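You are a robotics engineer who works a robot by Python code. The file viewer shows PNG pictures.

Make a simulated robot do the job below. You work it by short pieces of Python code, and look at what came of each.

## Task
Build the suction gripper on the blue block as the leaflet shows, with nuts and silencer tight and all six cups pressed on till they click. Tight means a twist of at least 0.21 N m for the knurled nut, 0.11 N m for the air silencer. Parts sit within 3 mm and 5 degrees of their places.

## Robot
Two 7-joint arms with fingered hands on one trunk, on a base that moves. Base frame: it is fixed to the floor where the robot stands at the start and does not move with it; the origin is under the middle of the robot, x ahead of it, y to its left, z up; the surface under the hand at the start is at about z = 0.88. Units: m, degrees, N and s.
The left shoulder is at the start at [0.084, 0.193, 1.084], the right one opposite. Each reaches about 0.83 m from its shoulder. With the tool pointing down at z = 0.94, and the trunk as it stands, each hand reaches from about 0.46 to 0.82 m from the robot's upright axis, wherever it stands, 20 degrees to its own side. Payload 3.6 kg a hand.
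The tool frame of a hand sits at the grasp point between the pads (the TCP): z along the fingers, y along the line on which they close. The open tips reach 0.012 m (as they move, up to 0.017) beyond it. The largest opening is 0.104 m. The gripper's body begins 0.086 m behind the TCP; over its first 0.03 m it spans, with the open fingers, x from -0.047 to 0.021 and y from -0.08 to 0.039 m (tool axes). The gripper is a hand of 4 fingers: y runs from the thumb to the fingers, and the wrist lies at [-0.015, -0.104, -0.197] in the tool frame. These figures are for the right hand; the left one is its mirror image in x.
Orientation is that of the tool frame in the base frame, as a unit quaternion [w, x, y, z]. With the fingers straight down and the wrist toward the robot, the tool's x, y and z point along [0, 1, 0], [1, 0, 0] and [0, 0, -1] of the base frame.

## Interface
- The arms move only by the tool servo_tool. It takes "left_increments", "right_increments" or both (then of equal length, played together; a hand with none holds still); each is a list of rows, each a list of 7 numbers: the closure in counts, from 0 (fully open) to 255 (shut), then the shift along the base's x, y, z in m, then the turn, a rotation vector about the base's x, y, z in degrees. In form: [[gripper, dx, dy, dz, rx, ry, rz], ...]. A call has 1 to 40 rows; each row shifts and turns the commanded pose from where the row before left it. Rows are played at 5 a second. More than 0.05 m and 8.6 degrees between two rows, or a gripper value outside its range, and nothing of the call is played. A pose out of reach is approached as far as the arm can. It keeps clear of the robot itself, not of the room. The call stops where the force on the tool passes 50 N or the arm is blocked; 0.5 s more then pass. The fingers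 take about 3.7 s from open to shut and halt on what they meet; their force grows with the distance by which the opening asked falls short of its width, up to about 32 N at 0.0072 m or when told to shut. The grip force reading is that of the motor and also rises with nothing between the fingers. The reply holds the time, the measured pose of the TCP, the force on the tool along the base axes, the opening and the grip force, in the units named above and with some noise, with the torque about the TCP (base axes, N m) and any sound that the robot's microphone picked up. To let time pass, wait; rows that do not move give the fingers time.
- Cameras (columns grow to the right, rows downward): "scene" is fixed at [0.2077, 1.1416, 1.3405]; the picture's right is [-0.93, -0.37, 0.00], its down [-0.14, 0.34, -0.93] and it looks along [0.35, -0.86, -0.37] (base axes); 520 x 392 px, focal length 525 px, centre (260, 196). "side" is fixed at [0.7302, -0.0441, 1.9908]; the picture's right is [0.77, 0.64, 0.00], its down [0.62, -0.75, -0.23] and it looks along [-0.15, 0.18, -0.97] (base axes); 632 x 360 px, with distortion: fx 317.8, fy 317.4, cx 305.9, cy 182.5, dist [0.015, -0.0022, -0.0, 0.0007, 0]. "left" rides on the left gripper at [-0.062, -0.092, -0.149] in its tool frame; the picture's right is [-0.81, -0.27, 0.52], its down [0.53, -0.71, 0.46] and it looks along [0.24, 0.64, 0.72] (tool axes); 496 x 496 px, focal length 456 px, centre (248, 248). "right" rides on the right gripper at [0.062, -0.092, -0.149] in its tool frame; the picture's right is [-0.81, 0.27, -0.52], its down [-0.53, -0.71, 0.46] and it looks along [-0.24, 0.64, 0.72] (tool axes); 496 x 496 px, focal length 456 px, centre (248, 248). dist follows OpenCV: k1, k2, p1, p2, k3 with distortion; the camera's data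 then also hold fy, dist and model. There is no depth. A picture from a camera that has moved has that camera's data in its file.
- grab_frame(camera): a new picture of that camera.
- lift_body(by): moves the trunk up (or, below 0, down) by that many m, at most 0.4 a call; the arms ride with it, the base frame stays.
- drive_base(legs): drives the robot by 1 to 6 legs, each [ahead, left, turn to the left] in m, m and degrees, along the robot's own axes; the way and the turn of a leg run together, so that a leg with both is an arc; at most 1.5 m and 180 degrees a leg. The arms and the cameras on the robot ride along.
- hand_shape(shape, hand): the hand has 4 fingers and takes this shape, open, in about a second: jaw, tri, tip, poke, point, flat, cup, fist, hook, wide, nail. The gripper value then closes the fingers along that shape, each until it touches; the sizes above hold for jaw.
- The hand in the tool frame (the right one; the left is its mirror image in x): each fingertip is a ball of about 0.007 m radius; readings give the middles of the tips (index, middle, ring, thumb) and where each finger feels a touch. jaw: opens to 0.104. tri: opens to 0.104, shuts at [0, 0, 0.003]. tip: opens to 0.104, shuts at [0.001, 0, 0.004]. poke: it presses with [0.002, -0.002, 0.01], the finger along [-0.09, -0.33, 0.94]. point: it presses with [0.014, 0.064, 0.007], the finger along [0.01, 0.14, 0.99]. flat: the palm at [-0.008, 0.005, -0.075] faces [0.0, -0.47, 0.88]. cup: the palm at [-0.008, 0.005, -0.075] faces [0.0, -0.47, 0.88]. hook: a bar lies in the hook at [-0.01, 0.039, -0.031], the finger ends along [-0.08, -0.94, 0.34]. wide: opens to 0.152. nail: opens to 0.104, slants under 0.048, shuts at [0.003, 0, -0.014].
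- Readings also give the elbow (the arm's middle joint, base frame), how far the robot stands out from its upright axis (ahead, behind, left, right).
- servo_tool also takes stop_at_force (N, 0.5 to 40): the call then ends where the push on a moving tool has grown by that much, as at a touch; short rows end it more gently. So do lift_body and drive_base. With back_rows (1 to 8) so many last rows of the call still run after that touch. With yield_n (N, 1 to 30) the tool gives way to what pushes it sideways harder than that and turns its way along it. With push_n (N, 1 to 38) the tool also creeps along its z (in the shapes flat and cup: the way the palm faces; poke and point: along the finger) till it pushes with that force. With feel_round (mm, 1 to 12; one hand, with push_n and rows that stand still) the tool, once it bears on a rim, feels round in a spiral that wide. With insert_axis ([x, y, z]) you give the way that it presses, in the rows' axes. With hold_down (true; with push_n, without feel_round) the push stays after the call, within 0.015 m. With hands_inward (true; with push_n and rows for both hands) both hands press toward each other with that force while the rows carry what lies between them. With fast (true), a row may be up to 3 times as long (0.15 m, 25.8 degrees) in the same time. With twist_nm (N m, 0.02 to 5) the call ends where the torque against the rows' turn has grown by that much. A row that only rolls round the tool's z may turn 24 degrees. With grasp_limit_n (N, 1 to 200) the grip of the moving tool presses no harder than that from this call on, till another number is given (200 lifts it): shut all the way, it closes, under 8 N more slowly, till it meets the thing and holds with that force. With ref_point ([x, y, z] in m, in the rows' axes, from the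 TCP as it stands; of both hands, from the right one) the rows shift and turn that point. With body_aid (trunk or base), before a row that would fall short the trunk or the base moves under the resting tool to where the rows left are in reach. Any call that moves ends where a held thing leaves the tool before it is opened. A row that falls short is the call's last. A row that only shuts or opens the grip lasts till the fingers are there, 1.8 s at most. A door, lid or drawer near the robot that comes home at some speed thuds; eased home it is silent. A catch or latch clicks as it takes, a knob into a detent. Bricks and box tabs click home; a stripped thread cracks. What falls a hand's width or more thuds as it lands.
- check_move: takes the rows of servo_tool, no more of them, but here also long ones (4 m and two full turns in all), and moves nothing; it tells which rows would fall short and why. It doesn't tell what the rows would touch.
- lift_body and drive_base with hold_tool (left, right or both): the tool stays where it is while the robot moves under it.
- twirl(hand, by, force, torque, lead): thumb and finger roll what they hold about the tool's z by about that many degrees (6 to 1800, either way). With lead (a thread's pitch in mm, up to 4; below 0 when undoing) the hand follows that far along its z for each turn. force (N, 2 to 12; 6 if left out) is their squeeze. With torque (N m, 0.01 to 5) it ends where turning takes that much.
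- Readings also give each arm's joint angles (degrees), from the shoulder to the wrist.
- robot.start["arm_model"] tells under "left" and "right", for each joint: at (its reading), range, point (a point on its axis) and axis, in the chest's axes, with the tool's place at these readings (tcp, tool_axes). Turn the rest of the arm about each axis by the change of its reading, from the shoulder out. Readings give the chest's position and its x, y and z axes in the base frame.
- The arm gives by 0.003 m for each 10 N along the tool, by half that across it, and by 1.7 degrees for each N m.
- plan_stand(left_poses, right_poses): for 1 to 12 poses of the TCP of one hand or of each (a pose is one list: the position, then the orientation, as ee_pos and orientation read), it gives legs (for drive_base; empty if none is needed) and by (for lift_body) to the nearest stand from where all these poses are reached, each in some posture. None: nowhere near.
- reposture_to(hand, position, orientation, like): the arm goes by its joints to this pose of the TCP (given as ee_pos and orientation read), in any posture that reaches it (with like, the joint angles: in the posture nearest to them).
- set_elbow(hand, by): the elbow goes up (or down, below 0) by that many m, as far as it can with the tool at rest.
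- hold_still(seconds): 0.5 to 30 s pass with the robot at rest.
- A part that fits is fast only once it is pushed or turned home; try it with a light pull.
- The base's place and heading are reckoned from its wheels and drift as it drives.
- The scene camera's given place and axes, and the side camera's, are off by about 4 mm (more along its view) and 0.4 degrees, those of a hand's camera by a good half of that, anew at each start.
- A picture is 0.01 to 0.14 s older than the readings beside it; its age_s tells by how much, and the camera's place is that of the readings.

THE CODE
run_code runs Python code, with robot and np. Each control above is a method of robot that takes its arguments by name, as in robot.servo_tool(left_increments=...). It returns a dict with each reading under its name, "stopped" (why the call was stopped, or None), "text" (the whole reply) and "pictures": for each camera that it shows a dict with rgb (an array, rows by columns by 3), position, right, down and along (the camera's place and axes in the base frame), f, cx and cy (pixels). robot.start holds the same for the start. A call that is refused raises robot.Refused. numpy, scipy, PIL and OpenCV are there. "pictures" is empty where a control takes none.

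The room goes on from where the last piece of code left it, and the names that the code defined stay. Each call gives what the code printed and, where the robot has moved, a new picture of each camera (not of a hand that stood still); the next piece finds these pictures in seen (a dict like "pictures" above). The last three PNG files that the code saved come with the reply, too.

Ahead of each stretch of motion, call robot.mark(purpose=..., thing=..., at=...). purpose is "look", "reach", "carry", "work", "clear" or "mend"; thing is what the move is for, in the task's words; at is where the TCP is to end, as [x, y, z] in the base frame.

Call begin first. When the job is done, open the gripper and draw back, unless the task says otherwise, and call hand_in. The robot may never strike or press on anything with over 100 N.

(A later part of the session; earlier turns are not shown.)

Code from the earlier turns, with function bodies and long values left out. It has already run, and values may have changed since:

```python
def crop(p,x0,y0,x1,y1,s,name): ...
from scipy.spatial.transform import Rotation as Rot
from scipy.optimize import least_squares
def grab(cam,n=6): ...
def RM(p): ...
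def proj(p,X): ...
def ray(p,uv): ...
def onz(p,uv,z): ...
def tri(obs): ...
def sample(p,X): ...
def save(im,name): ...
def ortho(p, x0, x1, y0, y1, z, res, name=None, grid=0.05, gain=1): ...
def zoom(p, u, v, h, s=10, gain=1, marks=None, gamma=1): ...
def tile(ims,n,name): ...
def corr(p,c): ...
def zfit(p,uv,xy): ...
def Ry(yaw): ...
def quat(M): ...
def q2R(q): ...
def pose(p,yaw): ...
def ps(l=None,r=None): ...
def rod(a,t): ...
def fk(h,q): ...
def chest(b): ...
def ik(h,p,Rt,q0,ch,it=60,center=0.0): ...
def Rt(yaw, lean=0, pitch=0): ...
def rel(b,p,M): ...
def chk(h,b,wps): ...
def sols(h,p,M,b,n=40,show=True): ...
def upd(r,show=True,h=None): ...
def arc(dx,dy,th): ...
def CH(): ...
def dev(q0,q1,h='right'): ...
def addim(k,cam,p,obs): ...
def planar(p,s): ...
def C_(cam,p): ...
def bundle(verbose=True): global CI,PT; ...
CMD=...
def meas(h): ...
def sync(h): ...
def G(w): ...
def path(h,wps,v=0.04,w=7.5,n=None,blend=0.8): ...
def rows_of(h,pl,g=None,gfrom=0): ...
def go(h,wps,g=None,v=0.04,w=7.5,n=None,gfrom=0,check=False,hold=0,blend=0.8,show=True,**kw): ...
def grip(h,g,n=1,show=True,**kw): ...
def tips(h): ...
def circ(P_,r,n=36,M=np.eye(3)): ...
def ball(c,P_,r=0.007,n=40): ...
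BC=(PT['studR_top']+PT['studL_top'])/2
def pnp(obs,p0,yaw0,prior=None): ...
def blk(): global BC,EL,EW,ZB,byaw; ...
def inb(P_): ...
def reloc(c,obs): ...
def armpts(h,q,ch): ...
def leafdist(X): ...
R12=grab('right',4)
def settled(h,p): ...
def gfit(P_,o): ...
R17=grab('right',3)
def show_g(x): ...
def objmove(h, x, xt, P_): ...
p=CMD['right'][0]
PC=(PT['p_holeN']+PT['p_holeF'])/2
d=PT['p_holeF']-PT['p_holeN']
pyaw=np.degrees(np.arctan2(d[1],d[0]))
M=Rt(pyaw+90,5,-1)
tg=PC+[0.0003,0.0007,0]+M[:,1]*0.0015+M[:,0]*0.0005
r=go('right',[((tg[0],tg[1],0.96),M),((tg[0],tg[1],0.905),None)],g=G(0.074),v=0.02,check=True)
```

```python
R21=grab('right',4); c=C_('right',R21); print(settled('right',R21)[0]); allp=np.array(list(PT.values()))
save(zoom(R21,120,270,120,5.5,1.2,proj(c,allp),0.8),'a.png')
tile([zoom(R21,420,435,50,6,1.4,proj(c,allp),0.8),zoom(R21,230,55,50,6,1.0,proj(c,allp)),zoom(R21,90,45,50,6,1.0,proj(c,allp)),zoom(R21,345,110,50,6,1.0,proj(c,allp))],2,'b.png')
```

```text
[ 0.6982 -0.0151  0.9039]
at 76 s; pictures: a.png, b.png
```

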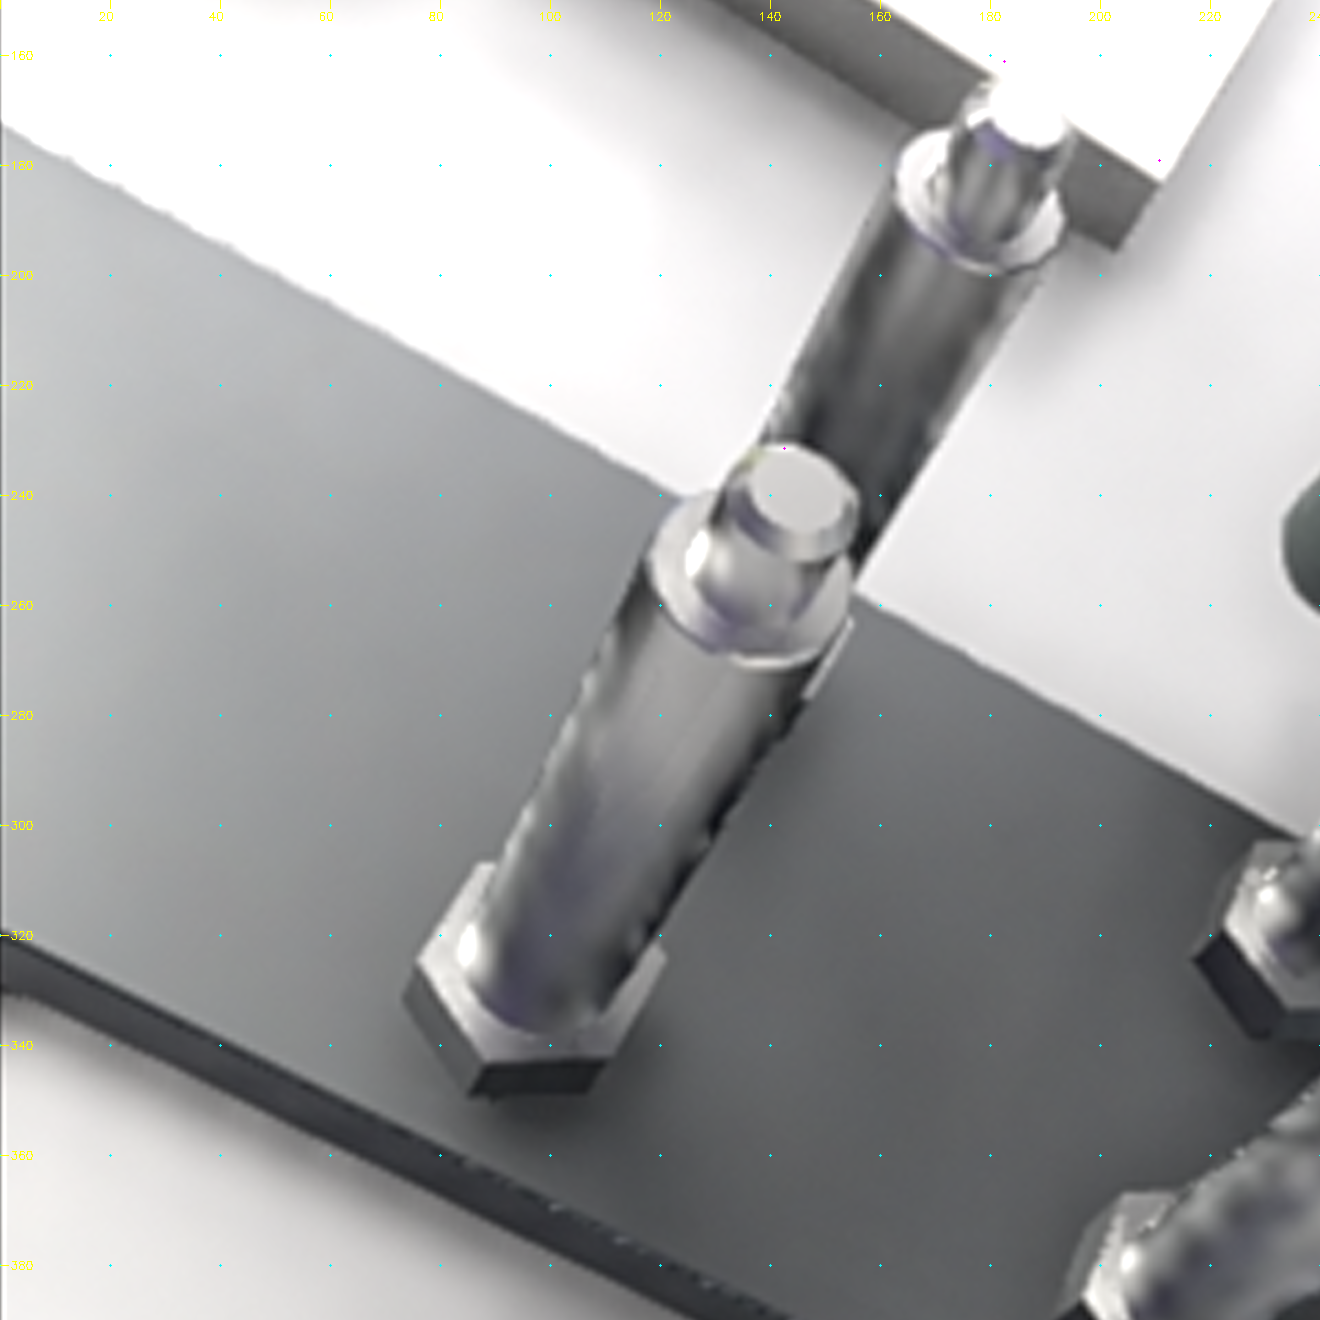

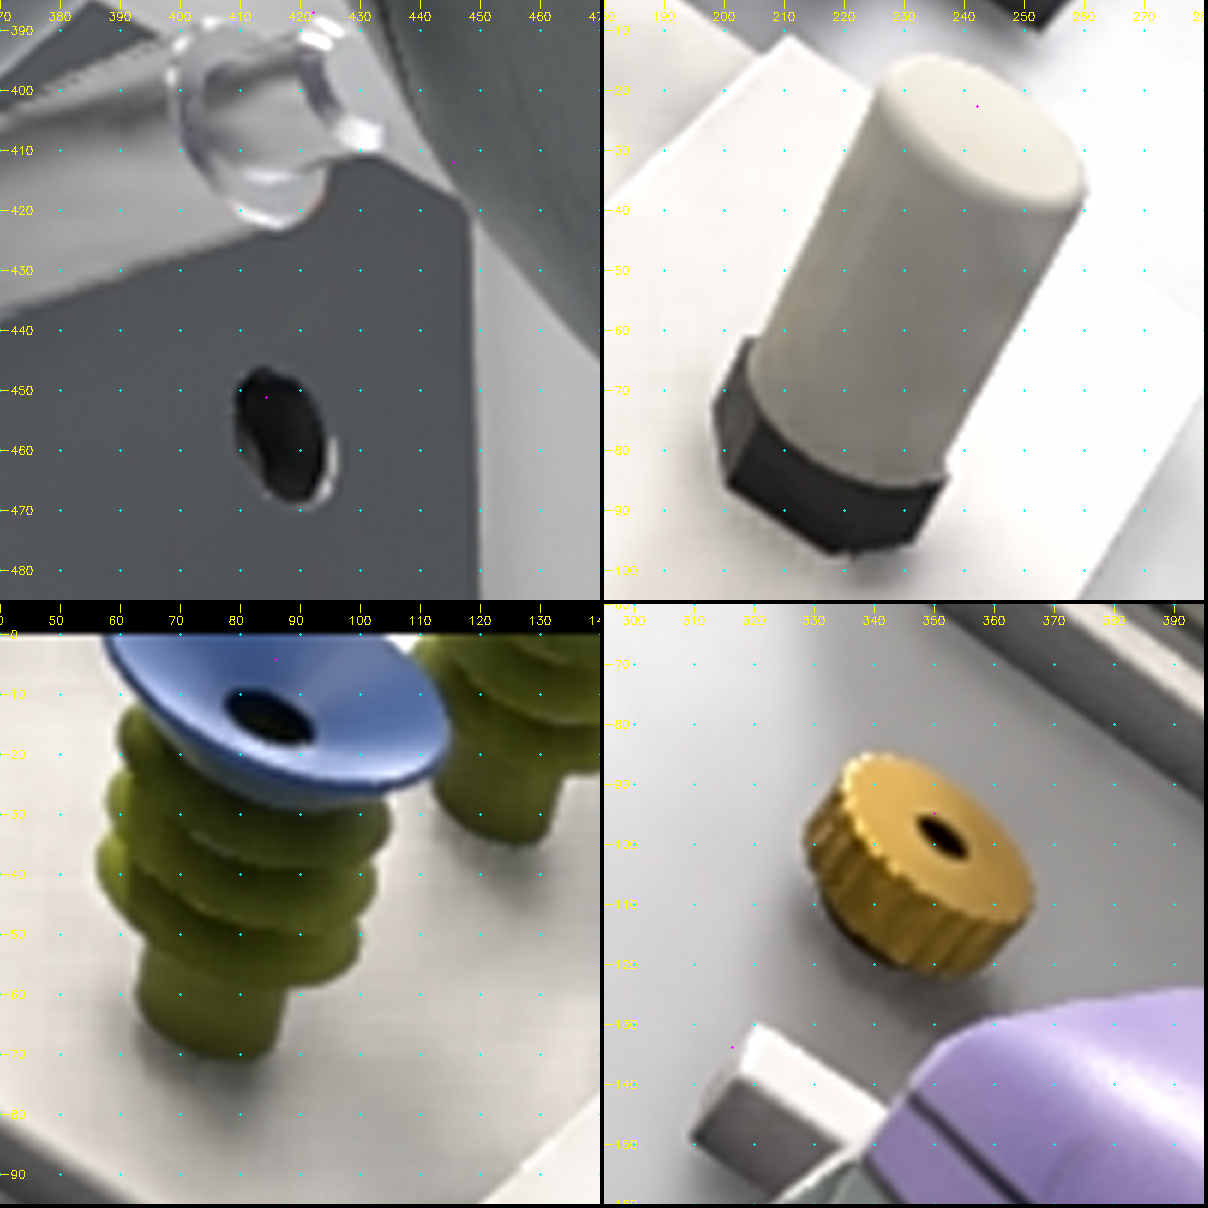

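```python
addim('R21','right',R21,dict(tray_FR=(211.8,183.5),st6=(145.3,239),st3=(187.3,170),p_holeF=(417.3,458),sil_top=(243.5,26.3),nut1=(351.5,98.8),H3=(317.3,138)))
addim('R12','right',R12,dict(g_holeR=(196.6,398.6),g_NR=(213.8,476)))
addim('R17','right',R17,dict(pk_FL=(82.3,331),pk_NL=(43,398)))
bundle(['st3','st6','p_holeF','p_holeN','nut1','nut2','sil_top','studL_top','studR_top','sil_hole','tray_FR']); blk()
c=CI['R21']; zp=PT['p_holeF'][2]; PC=(PT['p_holeN']+PT['p_holeF'])/2
e=[onz(c,uv,zp) for uv in[(0,319),(144,390),(0,172),(235,302)]]; print(e)
for i in(0,2): d=e[i+1]-e[i]; print(np.degrees(np.arctan2(d[1],d[0])))
pw=np.array([-np.sin(np.radians(pyaw)),np.cos(np.radians(pyaw)),0]); print([(a-PC)@pw for a in e])
for z in [0.884,0.883,0.882,0.881]: print(z,(onz(c,(0,330.5),z)-PC)@pw,(onz(c,(124,390),z)-PC)@pw)
c0=C_('right',R21); p,M=settled('right',R21); p=p+c['position']-c0['position']; print(p,'plate centre in tool',(PC-p)@M, R21['sd'][:3])
```

```text
scene [ 1.7 -0.9 -2.3] [ 0.19 -0.33  0.12]
side [-1.5  1.1 -0.7] [0.17 0.06 0.15]
left [-0.   1.3  1.8] [-0.1   0.01  0.  ]
right [ 1.   0.4 -1.8] [ 0.16  0.18 -0.14]
stands {0: array([ 1.2, -0.2, -0.3]), 1: array([ 0.8, -0.8,  0.6])} D {'L': array([-0. ,  0.1,  0. ]), 'R': array([ 0.2, -0.2, -0.1]), 'R1': array([-0.4, -0.1, -0.3]), 'R2': array([-0.3,  0.4,  0.3]), 'R3': array([ 0.2, -0.1, -0.1]), 'R9': array([ 0. ,  0.3, -0. ]), 'R11': array([0.2, 0. , 0. ]), 'R21': array([-0.1, -0.2,  0.1]), 'R12': array([-0.2,  0. , -0.1]), 'R17': array([ 0.4, -0. ,  0.2])}
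st3 [ 0.6464 -0.0069  0.955 ] {'sc': (-0.1, 0.2), 'R': (0.2, -0.7), 'R21': (-0.1, -0.0)}
st6 [ 0.6498 -0.0385  0.9543] {'sc': (0.1, -0.1), 'R': (-0.1, 0.0), 'R21': (0.0, 0.0)}
p_holeF [ 0.8033 -0.0063  0.888 ] {'sc': (-0.1, -0.0), 'sd': (-0.1, -0.0), 'R2': (0.2, -0.1), 'R21': (-0.1, -0.1)}
p_holeN [ 0.5946 -0.0291  0.888 ] {'sc': (-0.1, -0.0), 'sd': (-0.1, -0.2), 'R': (0.1, -0.0)}
nut1 [0.6984 0.2277 0.8955] {'sc': (-0.2, 0.1), 'sd': (0.1, 0.1), 'L': (0.1, -0.1), 'R21': (-0.1, -0.1)}
nut2 [ 0.5618 -0.1472  0.8955] {'sc': (-0.2, -0.1), 'sd': (-0.1, -0.0), 'R': (-0.1, 0.1)}
sil_top [0.6156 0.137  0.9343] {'sc': (0.1, -0.0), 'sd': (-0.0, -0.3), 'R': (0.1, 0.1), 'R21': (0.1, 0.1)}
studL_top [0.5184 0.5887 0.9512] {'sc': (0.2, -0.4), 'L': (-0.1, 0.0), 'R9': (0.1, 0.4), 'R11': (-0.1, -0.2)}
studR_top [0.5336 0.379  0.9513] {'sc': (0.1, 0.2), 'L': (-0.2, 0.4), 'R1': (-0.8, -0.0), 'R11': (0.4, 0.3)}
sil_hole [0.5375 0.3213 0.9258] {'sc': (0.1, -0.1), 'sd': (0.1, -0.1), 'L': (-0.0, -0.1), 'R1': (-0.0, 0.0)}
tray_FR [0.6516 0.0615 0.8924] {'sd': (-0.0, -0.1), 'R': (-0.0, 0.2), 'R21': (0.1, 0.0)}
block [0.5261 0.484  0.9258] 94.0752414417543
[array([ 0.6206, -0.0539,  0.888 ]), array([ 0.6774, -0.0478,  0.888 ]), array([ 0.578 , -0.0027,  0.888 ]), array([0.6926, 0.0095, 0.888 ])]
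6.0766084100994675
6.051145461598249
[np.float64(-0.02742141227649686), np.float64(-0.027583490005752984), np.float64(0.02812468874399344), np.float64(0.0277465736314799)]
0.884 -0.029585891351028314 -0.029370812458158112
0.883 -0.029222198507108846 -0.029005883448224898
0.882 -0.0288585056631894 -0.028640954438291722
0.881 -0.028494812819269938 -0.02827602542835852
[ 0.698  -0.015   0.9039] plate centre in tool [-0.0021 -0.0031  0.0158] [0. 0. 0.]
at 76 s; pictures: none, as the robot has not moved
```

```python
M=Rt(pyaw+90,2,-1); p=CMD['right'][0]-M[:,1]*0.002
r=go('right',[(p+[0,0,-0.008],M),(p+[0,0,-0.018],None)],g=G(0.066),v=0.002,w=1,stop_at_force=3)
print(tips('right')-PC)
```

```text
t: 78.6
right_ee_pos: [0.6958, -0.0163, 0.8927]
right_orientation: [-0.021, -0.056, 0.998, 0.007]
right_force: [0.4, -1.2, -0.2]
right_wrist_torque: [0.02, 0.0, 0.0]
right_width: 0.0668
right_grasp_force: 0.0
right_shape: tri
right_fingertips: [[0.0081, 0.0392, 0.0033], [-0.0091, 0.0402, 0.004], [-0.025, -0.0067, -0.055], [-0.0002, -0.0412, 0.0029]]
right_touch: [-, [-0.0129, 0.0397, 0.0118], -, -]
right_joint angles: [112.5, 89.0, -77.2, 86.4, 127.2, -85.1, -77.4]
right_elbow: [0.4445, -0.1863, 1.0798]
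right joints allow a turn about the tool's z of: [160.0, -110.0]
stopped in row 10 (right hand): the force on the tool changed by as much as was asked; the commanded pose now lies on the row's line, as far along as the tool got
stopped: stopped in row 10 (right hand): the force on the tool changed by as much as was asked; the commanded pose now lies on the row's line, as far along as the tool got | err mm [-1.1  0.7  5.7] deg [-0.1   0.35  0.21]
[[-0.0157  0.0395  0.0024]
 [ 0.0012  0.0424  0.001 ]
 [ 0.0248 -0.0031  0.0585]
 [ 0.0015 -0.0394  0.0011]]
at 79 s; pictures: scene, right, side
```

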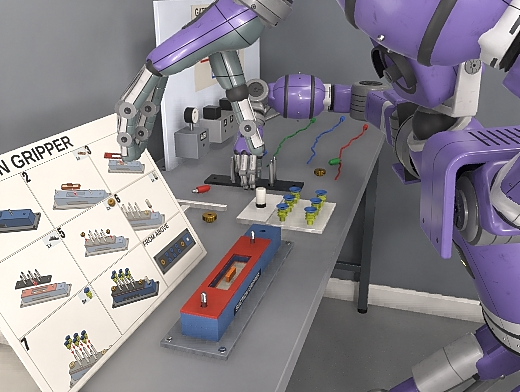

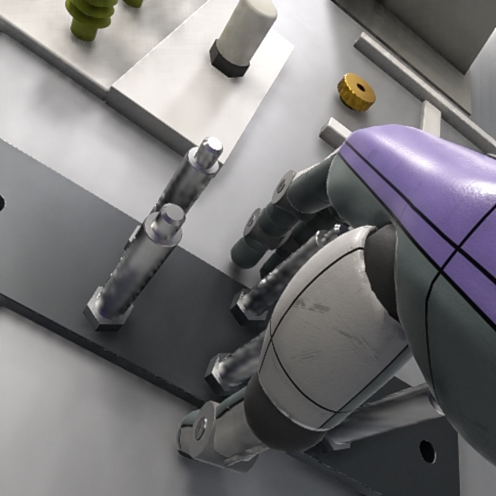

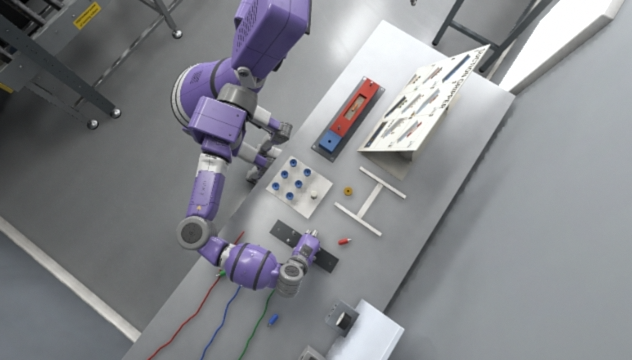

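```python
r=go('right',[(CMD['right'][0],Rt(pyaw+90,0.5,-1))],n=1,hold=3,push_n=3)
r=grip('right',G(0.04),n=5,push_n=3,grasp_limit_n=16)
R22=grab('right',2); print(tips('right')-PC)
```

```text
t: 79.6
right_ee_pos: [0.6966, -0.0168, 0.8917]
right_orientation: [-0.007, -0.056, 0.998, 0.007]
right_force: [0.7, 0.1, 2.5]
right_mean force: [-0.11, 0.14, 3.08]
right_wrist_torque: [-0.07, 0.01, 0.01]
right_width: 0.0668
right_grasp_force: 0.1
right_shape: tri
right_fingertips: [[0.0081, 0.0392, 0.0033], [-0.0091, 0.0402, 0.004], [-0.025, -0.0067, -0.055], [-0.0002, -0.0412, 0.0029]]
right_touch: [-, [-0.013, 0.0403, 0.0114], -, [0.0049, -0.0459, 0.011]]
right_joint angles: [112.3, 89.9, -77.1, 87.7, 127.0, -83.6, -78.2]
right_elbow: [0.4436, -0.1874, 1.0792]
right joints allow a turn about the tool's z of: [160.0, -110.0]
stopped: None | err mm [ 0.8 -0.5 -1. ] deg [-0.18  0.24  0.19]
t: 81.5
right_ee_pos: [0.6964, -0.0169, 0.892]
right_orientation: [-0.006, -0.056, 0.998, 0.006]
right_force: [-0.7, -0.2, 2.1]
right_mean force: [0.26, -0.19, 2.74]
right_wrist_torque: [-0.04, -0.02, 0.0]
right_width: 0.0492
right_grasp_force: 16.0
right_shape: tri
right_fingertips: [[0.0087, 0.0301, 0.0044], [-0.0091, 0.0307, 0.0041], [-0.0254, -0.0062, -0.0645], [0.0004, -0.0349, 0.0045]]
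right_touch: [[0.0085, 0.0257, 0.0048], [-0.0093, 0.0263, 0.0048], -, [0.0003, -0.0305, 0.0046]]
right_joint angles: [112.3, 89.9, -77.0, 87.7, 126.9, -83.7, -78.1]
right_elbow: [0.4462, -0.1906, 1.082]
right joints allow a turn about the tool's z of: [160.0, -110.0]
[[-0.0146  0.0298  0.0001]
 [ 0.003   0.0324  0.0002]
 [ 0.0242 -0.0032  0.0681]
 [ 0.0009 -0.0338 -0.0009]]
at 82 s; pictures: scene, right, side
```

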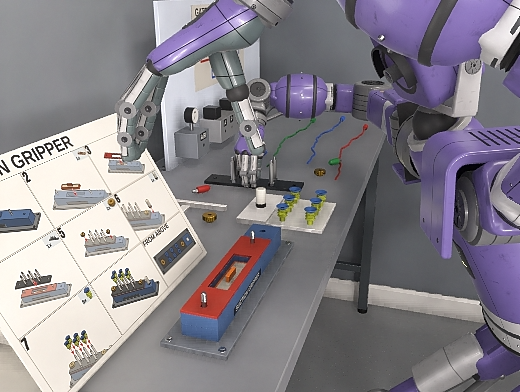

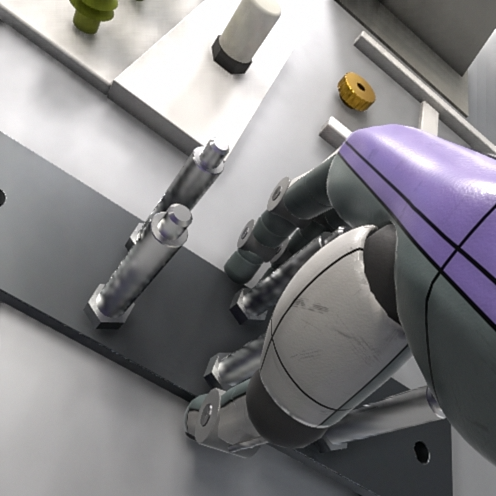

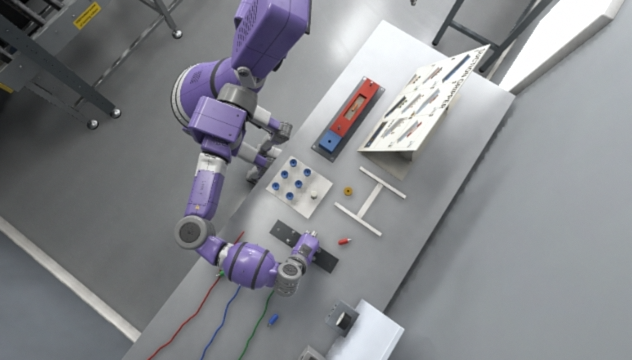

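```python
robot.mark(purpose='carry',thing='black plate with the six stems',at=[float(BC[0]),float(BC[1]),0.94])
r=go('right',[(CMD['right'][0]+[0,0,0.012],None)],v=0.004,hold=3)
R23=grab('right',2)
tile([zoom(P_,u,v,40,5,1.3,None,0.8) for P_ in(R22,R23) for u,v in[(175,220),(108,305),(235,275),(425,450)]],4,'a.png')
```

```text
t: 83.8
right_ee_pos: [0.698, -0.0158, 0.903]
right_orientation: [-0.006, -0.056, 0.998, 0.008]
right_force: [2.1, 0.3, 1.8]
right_mean force: [0.52, 0.34, 0.79]
right_wrist_torque: [0.02, -0.04, -0.02]
right_width: 0.0385
right_grasp_force: 1.4
right_shape: tri
right_fingertips: [[0.0084, 0.0236, 0.004], [-0.0089, 0.0249, 0.0047], [-0.0253, -0.0057, -0.0611], [0.0002, -0.029, 0.0032]]
right_touch: [-, [-0.0059, 0.0221, 0.0086], -, [-0.0001, -0.0242, 0.0082]]
right_joint angles: [113.0, 89.7, -75.8, 87.4, 126.9, -85.2, -77.0]
right_elbow: [0.4456, -0.1904, 1.0814]
right joints allow a turn about the tool's z of: [160.0, -110.0]
stopped: None | err mm [ 1.6  1.1 -1. ] deg [-0.06  0.13  0.19]
at 84 s; pictures: scene, right, side, a.png
```

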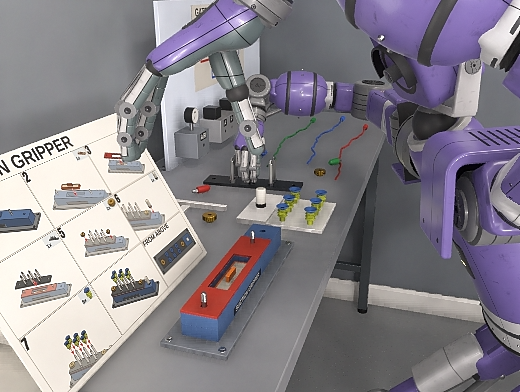

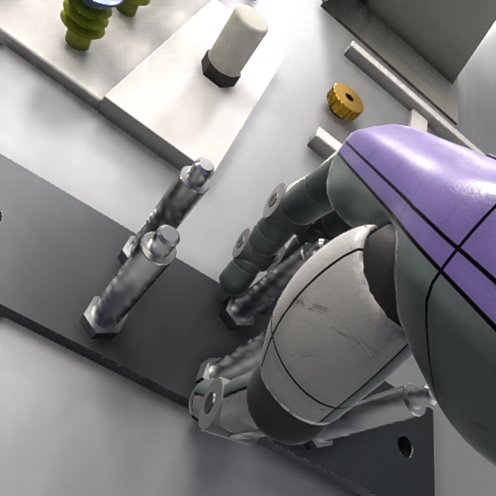

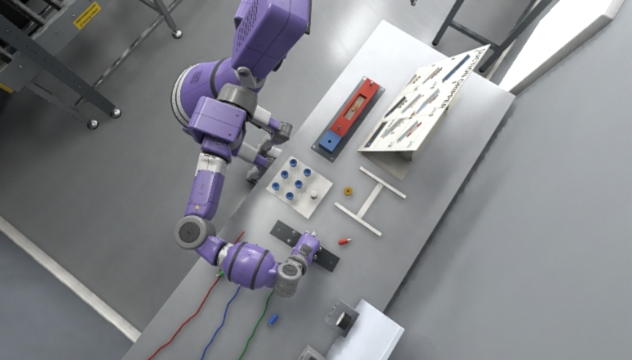

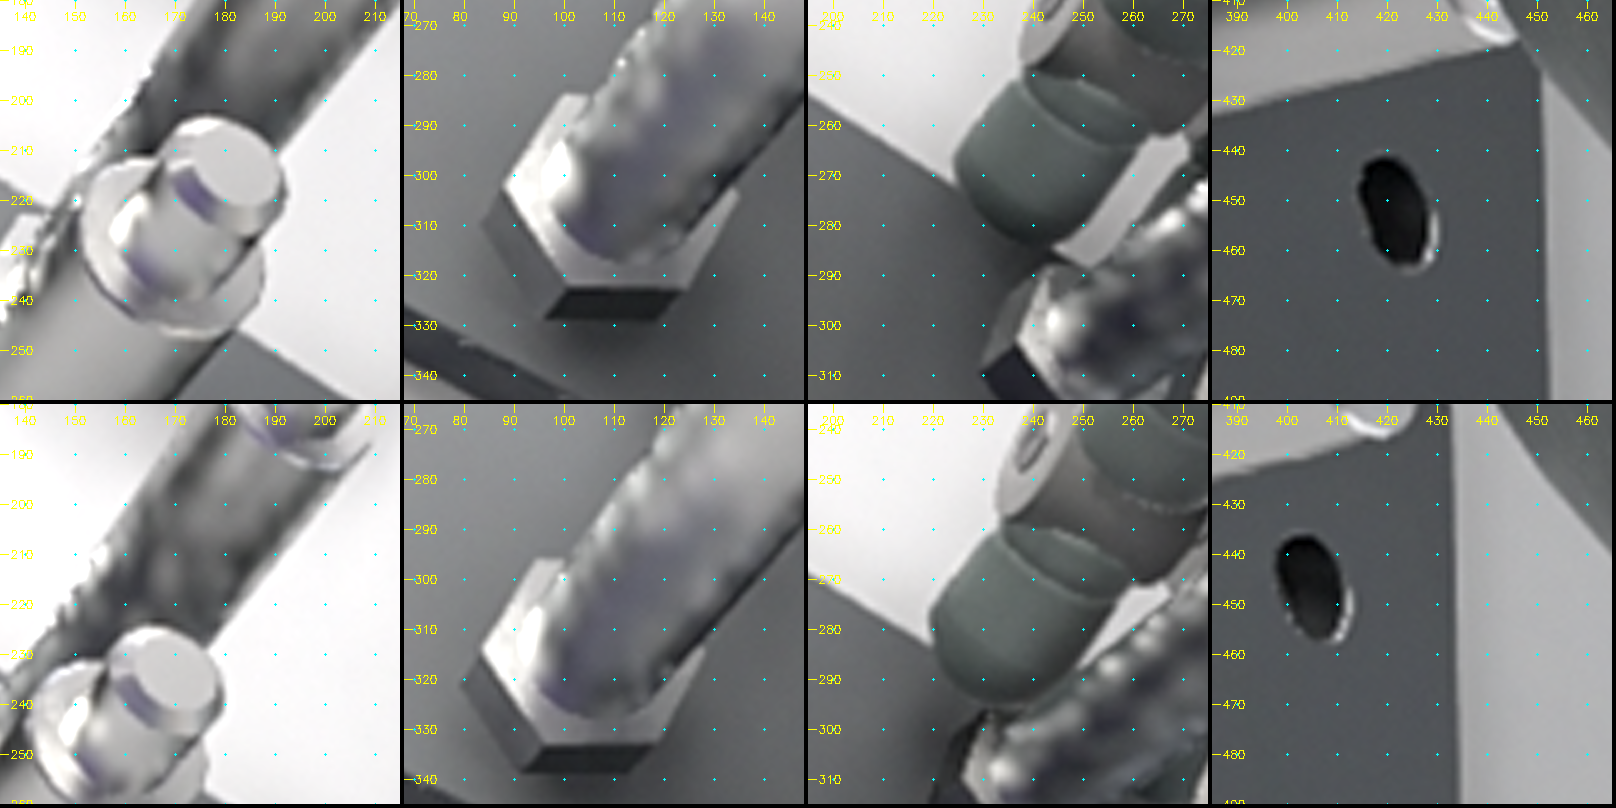

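```python
c=C_('right',R23)
tile([zoom(R23,u,v,25,8,1.2,None,0.8) for u,v in[(168,238),(203,172),(405,447),(20,320),(20,165),(170,400),(330,470),(425,398)]],4,'a.png')
for n in ['st1','st2','st3','st4','st5','st6']: d=PT[n]-PC; print(n,np.round([d@np.cross(pw,[0,0,1])*1000,d@pw*1000,d[2]*1000],1))
```

```text
st1 [48.9 16.3 66.4]
st2 [-1.5 16.2 66.3]
st3 [-51.1  16.5  67.1]
st4 [ 48.7 -15.3  66. ]
st5 [ -1.2 -15.5  66.9]
st6 [-51.1 -15.3  66.4]
at 84 s; pictures: a.png
```

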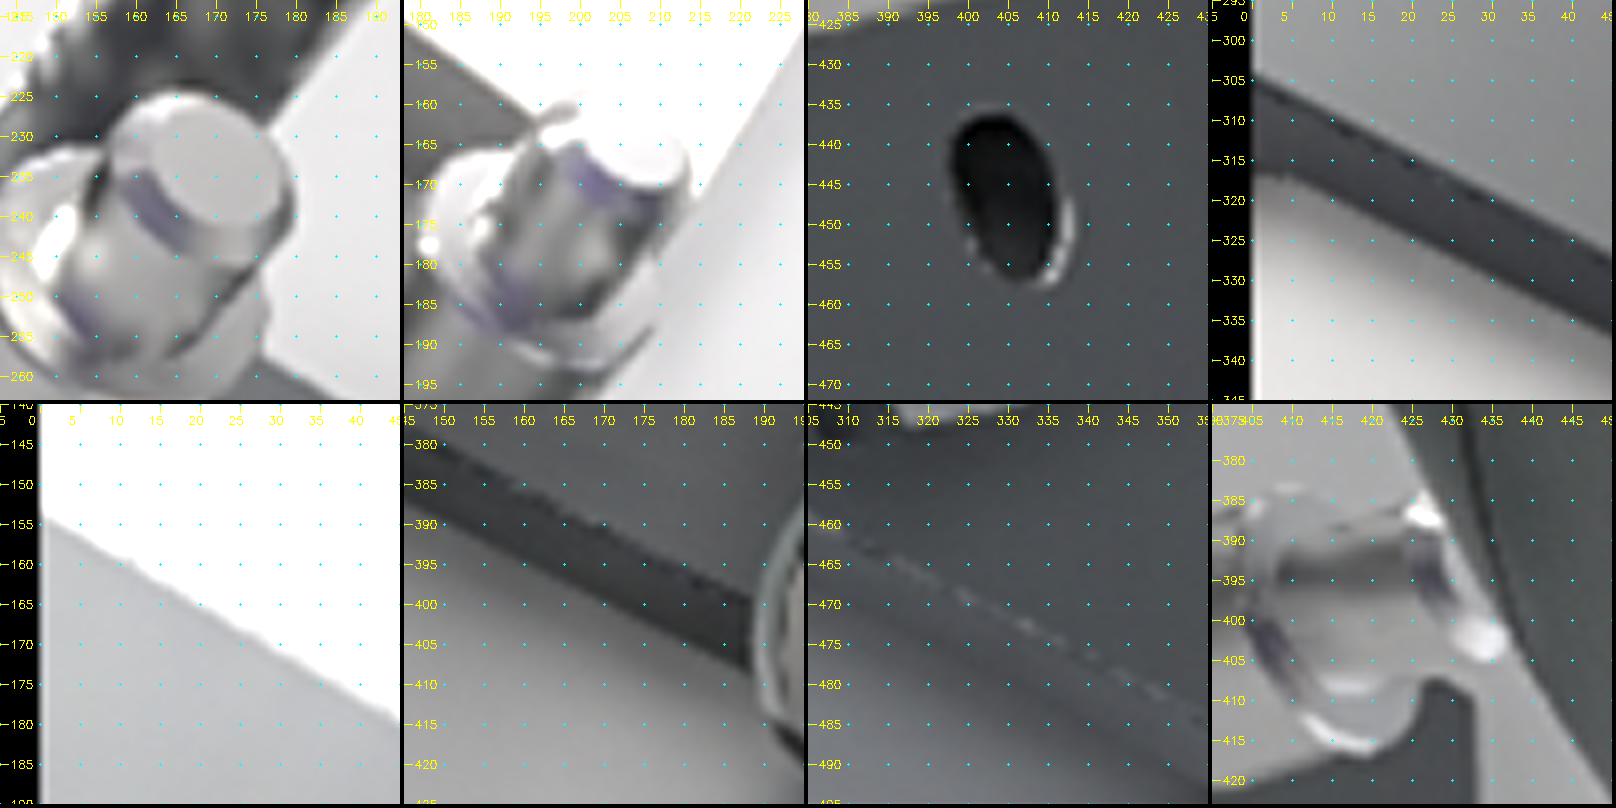

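```python
def pnp(obs,p0,yaw0,lines=(),prior=None):
    def res(x):
        Q=Rot.from_euler('ZYX',x[3:],degrees=True).as_matrix()
        r=[(proj(c,x[:3]+Q@np.array(m))-uv)/s for c,m,uv,s in obs]
        for c,m0,m1,uv,s in lines:
            a,b=proj(c,x[:3]+Q@np.array(m0)),proj(c,x[:3]+Q@np.array(m1)); d=(b-a)/np.linalg.norm(b-a); e=np.array(uv)-a; r.append([(e[0]*d[1]-e[1]*d[0])/s])
        if prior is not None: r.append((x-np.r_[p0,yaw0,0,0])/np.array(prior))
        return np.concatenate(r)
    s=least_squares(res,np.r_[p0,yaw0,0,0],x_scale=[.001]*3+[1]*3)
    sd_=np.sqrt(np.diag(np.linalg.pinv(s.jac.T@s.jac))); print('pose',s.x,'\n sd',sd_,'\n res',np.round(s.fun,1)); return s.x
NE=((-.05,.0275,0),(.05,.0275,0)); FE=((-.05,-.0275,0),(.05,-.0275,0)); hs=0.0665
x=pnp([(c,(.05,.016,hs),(169.8,232.9),.7),(c,(.05,-.016,hs),(206.3,165.5),1),(c,(-.105,0,0),(405.2,446.7),.7),(c,(-.05,.016,hs),(432,394.5),1.5)],PC,pyaw+180,[(c,*NE,uv,.7) for uv in[(0,304),(188,400),(355,485)]]+[(c,*FE,uv,.7) for uv in[(0,153.8),(45,179.8)]],prior=[1,1,1,90,.3,.3])
Q=Rot.from_euler('ZYX',x[3:],degrees=True).as_matrix(); p,M=settled('right',R23); print(p,np.degrees(np.arctan2(M[1,0],M[0,0])))
for s_ in(1,-1): print((x[:3]+Q@[0,s_*0.016,0.007]-p)@M)
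```

```text
pose [  0.6992  -0.0152   0.8885 187.3341   0.1703   0.1091] 
 sd [0.0002 0.0003 0.0004 0.1202 0.1419 0.1607] 
 res [-0.2  1.  -0.1 -1.2 -0.8  0.8  1.1 -0.4  0.3  0.5  0.4  0.3 -0.6  0.   0.   0.   0.   0.6  0.4]
[ 0.6991 -0.0157  0.903 ] -173.71246665096535
[-0.0005 -0.0156  0.0072]
[0.     0.0164 0.0078]
at 84 s; pictures: none, as the robot has not moved
```

```python
robot.mark(purpose='mend',thing='black plate with the six stems',at=[0.699,-0.016,0.924])
M=Rt(pyaw+90+1.5,0.3,-1); p=CMD['right'][0]-M[:,0]*0.0004+M[:,1]*0.0015
r=go('right',[(p+[0,0,0.021],M)],g=G(0.053),v=0.007,w=1,show=False)
r=grip('right',G(0.028),n=4,grasp_limit_n=12)
R24=grab('right',2)
tile([zoom(P_,u,v,60,5,1.3,None,0.8) for P_ in(R24,) for u,v in[(150,250),(240,290),(210,400)]],3,'a.png')
```

```text
t: 87.2
right_ee_pos: [0.696, -0.0145, 0.9242]
right_orientation: [-0.004, -0.067, 0.998, 0.009]
right_force: [0.0, -0.3, -0.1]
right_mean force: [-0.01, -0.37, -0.04]
right_wrist_torque: [0.07, -0.04, -0.01]
right_width: 0.0344
right_grasp_force: 9.0
right_shape: tri
right_fingertips: [[0.009, 0.0234, 0.0041], [-0.0098, 0.0251, 0.0027], [-0.0247, -0.0058, -0.0653], [0.0011, -0.0241, 0.0027]]
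right_touch: [[0.0037, 0.021, 0.0035], [-0.0049, 0.0216, 0.0051], -, [-0.0011, -0.018, 0.0025]]
right_joint angles: [114.5, 89.1, -73.4, 87.1, 126.5, -88.7, -75.6]
right_elbow: [0.451, -0.1874, 1.0823]
right joints allow a turn about the tool's z of: [150.0, -110.0]
at 87 s; pictures: scene, right, side, a.png
```

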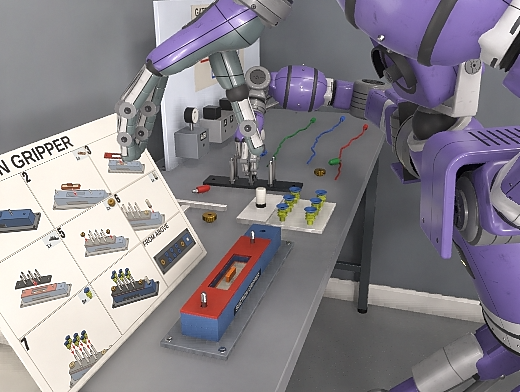

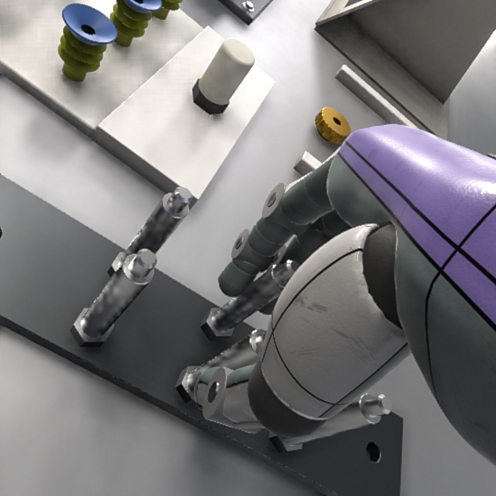

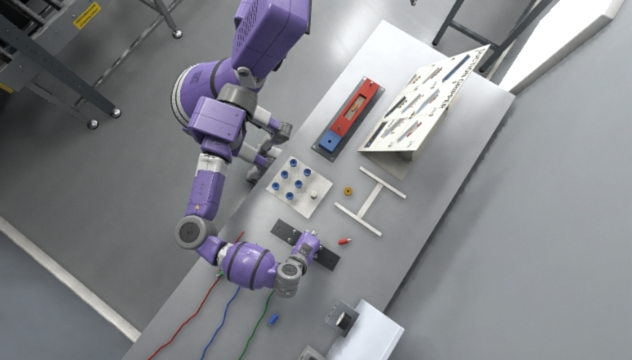

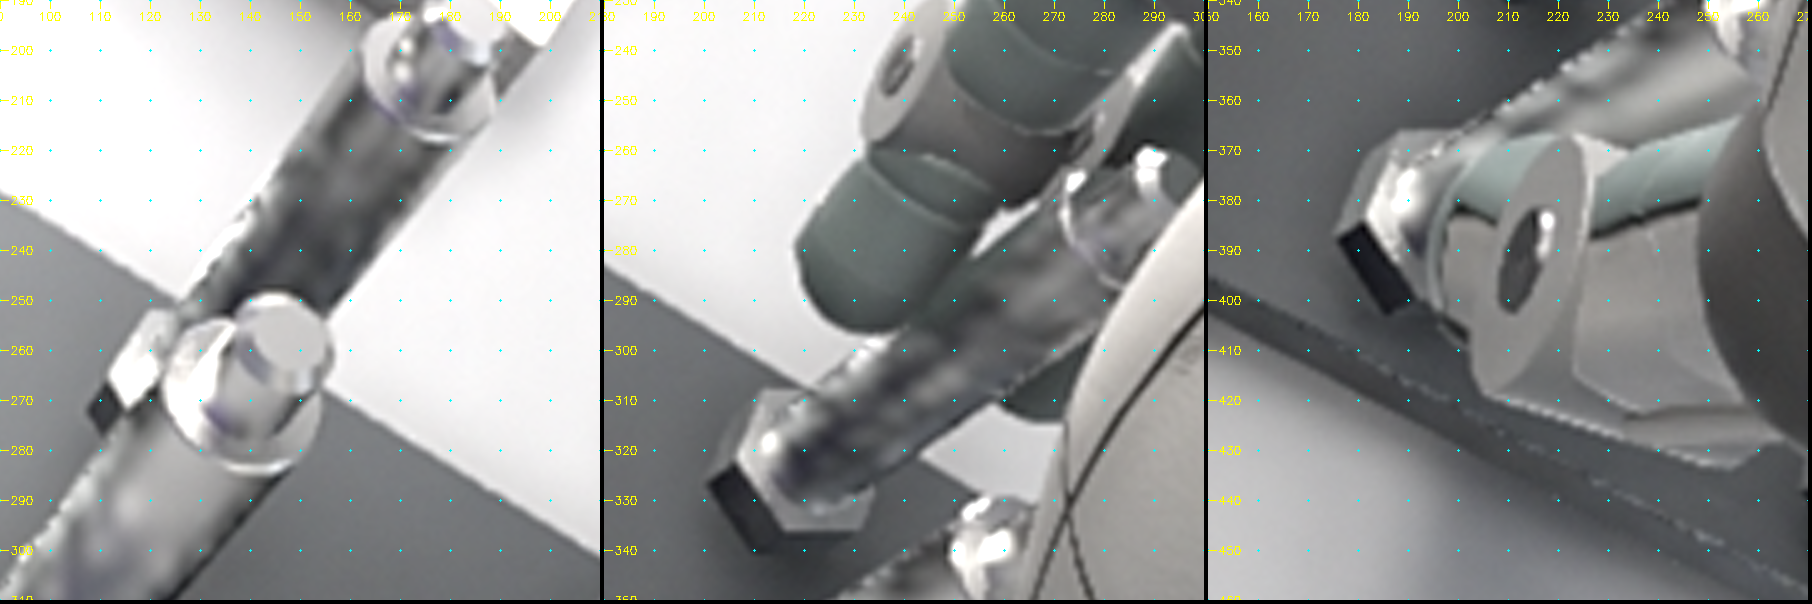

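```python
c=C_('right',R24)
tile([zoom(R24,u,v,25,8,1.2,None,0.8) for u,v in[(147,258),(184,195),(374,452),(20,325),(20,185),(160,390),(330,475),(380,405)]],4,'a.png')
```

```text
at 87 s; pictures: a.png
```

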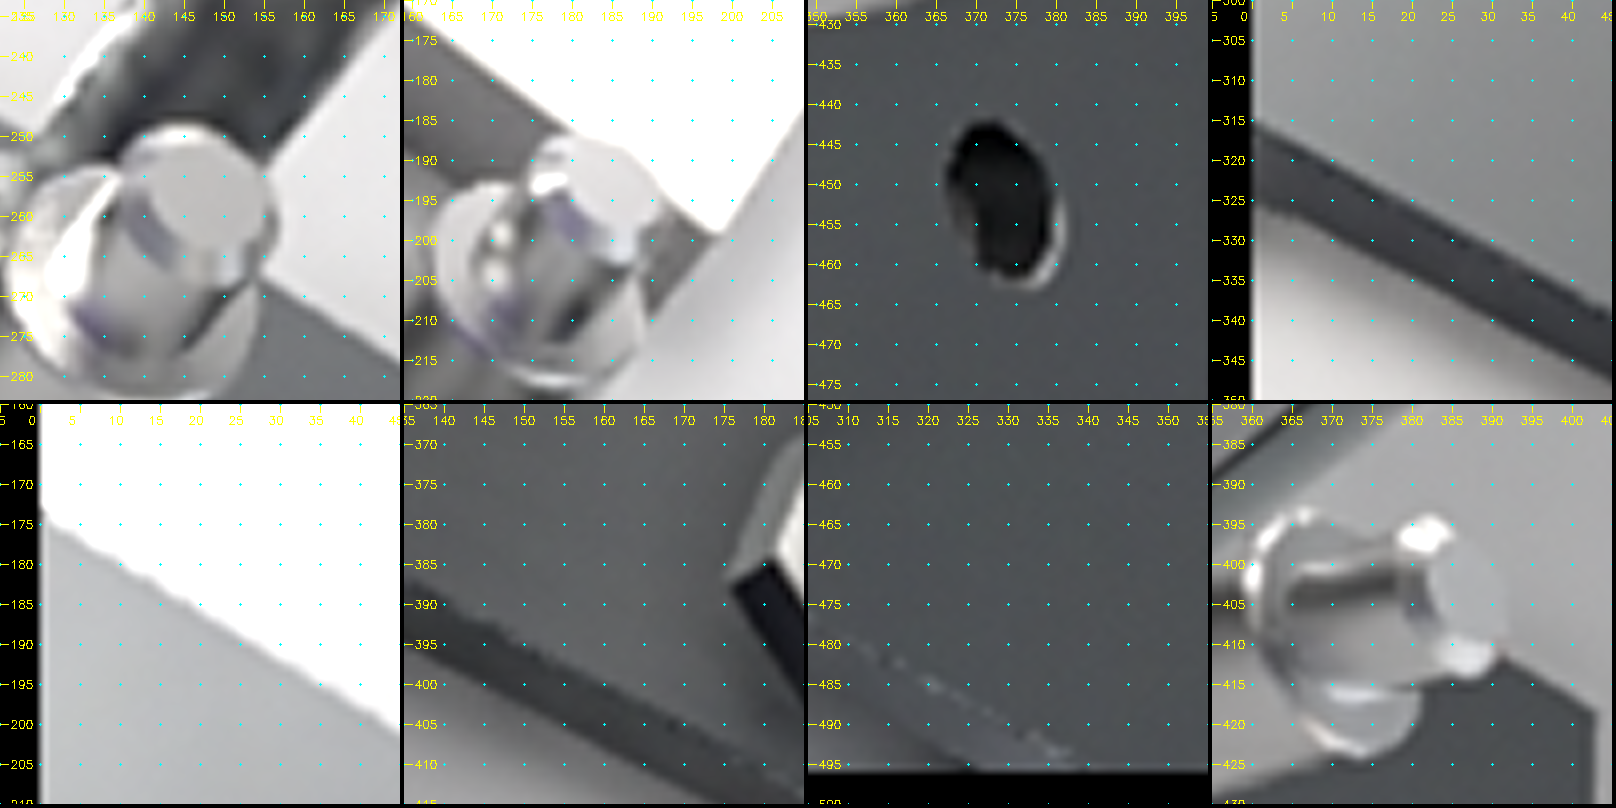

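```python
x=pnp([(c,(.05,.016,hs),(148.2,256.6),.7),(c,(.05,-.016,hs),(185.5,193.6),.7),(c,(-.105,0,0),(373.7,452.7),.7),(c,(-.05,.016,hs),(387,403.7),.7)],PC,pyaw+180,[(c,*NE,uv,.7) for uv in[(0,314.7),(160,400),(338,494.3)]]+[(c,*FE,uv,.7) for uv in[(0,174.2),(45,201.5)]])
Q=Rot.from_euler('ZYX',x[3:],degrees=True).as_matrix(); p,M=settled('right',R24); print(p,np.degrees(np.arctan2(M[1,0],M[0,0])))
for s_ in(1,-1): print((x[:3]+Q@[0,s_*0.016,0.032]-p)@M)
```

```text
pose [  0.6969  -0.0111   0.8902 187.4412   0.2826   0.1407] 
 sd [0.0002 0.0003 0.0004 0.1271 0.1752 0.1804] 
 res [ 0.1  0.7 -0.3 -0.5 -0.2  0.6  0.1 -0.5 -0.   0.3 -0.   0.1  0. ]
[ 0.6971 -0.0143  0.9252] -172.3548240526035
[-0.0001 -0.0128  0.0028]
[-0.0002  0.0192  0.0034]
at 87 s; pictures: none, as the robot has not moved
```

```python
r=grip('right',G(0.012),n=2,grasp_limit_n=14)
R25=grab('right',2)
r=go('right',[(CMD['right'][0]+[0,0,0.012],None)],v=0.004,hold=3)
R26=grab('right',2)
tile([zoom(P_,u,v,40,5,1.3,None,0.8) for P_ in(R24,R25,R26) for u,v in[(147,258),(215,390),(245,290),(380,435)]],4,'a.png')
```

```text
t: 88.1
right_ee_pos: [0.6961, -0.0148, 0.9243]
right_orientation: [-0.004, -0.067, 0.998, 0.009]
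right_force: [1.6, -1.8, 0.2]
right_mean force: [0.42, -0.66, 0.8]
right_wrist_torque: [0.03, -0.02, -0.04]
right_width: 0.0318
right_grasp_force: 12.5
right_shape: tri
right_fingertips: [[0.0083, 0.0216, 0.0036], [-0.0098, 0.0251, 0.0027], [-0.0247, -0.0058, -0.0653], [0.0005, -0.0226, 0.003]]
right_touch: [[0.0048, 0.0213, 0.0033], [-0.0055, 0.0232, 0.0048], -, [0.0003, -0.0178, 0.0032]]
right_joint angles: [114.5, 89.2, -73.4, 87.0, 126.6, -88.7, -75.7]
right_elbow: [0.451, -0.1874, 1.0823]
right joints allow a turn about the tool's z of: [150.0, -110.0]
t: 90.4
right_ee_pos: [0.6958, -0.0142, 0.9371]
right_orientation: [-0.004, -0.067, 0.998, 0.009]
right_force: [-0.1, 0.2, 0.5]
right_mean force: [-0.36, -0.66, -0.32]
right_wrist_torque: [0.05, 0.03, -0.01]
right_width: 0.0134
right_grasp_force: 9.8
right_shape: tri
right_fingertips: [[0.0092, 0.0106, 0.0034], [-0.0093, 0.0085, 0.0006], [-0.0242, -0.0043, -0.0652], [0.0004, -0.0056, 0.0008]]
right_touch: [[0.0041, 0.0079, 0.0032], [-0.0049, 0.0069, 0.0011], -, [0.0014, 0.0004, 0.0]]
right_joint angles: [115.5, 88.8, -71.9, 86.7, 126.3, -90.7, -74.2]
right_elbow: [0.4492, -0.1899, 1.0837]
right joints allow a turn about the tool's z of: [150.0, -40.0]
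stopped: None | err mm [-0.8  1.2  0.1] deg [ 0.05  0.1  -0.05]
at 90 s; pictures: scene, right, side, a.png
```

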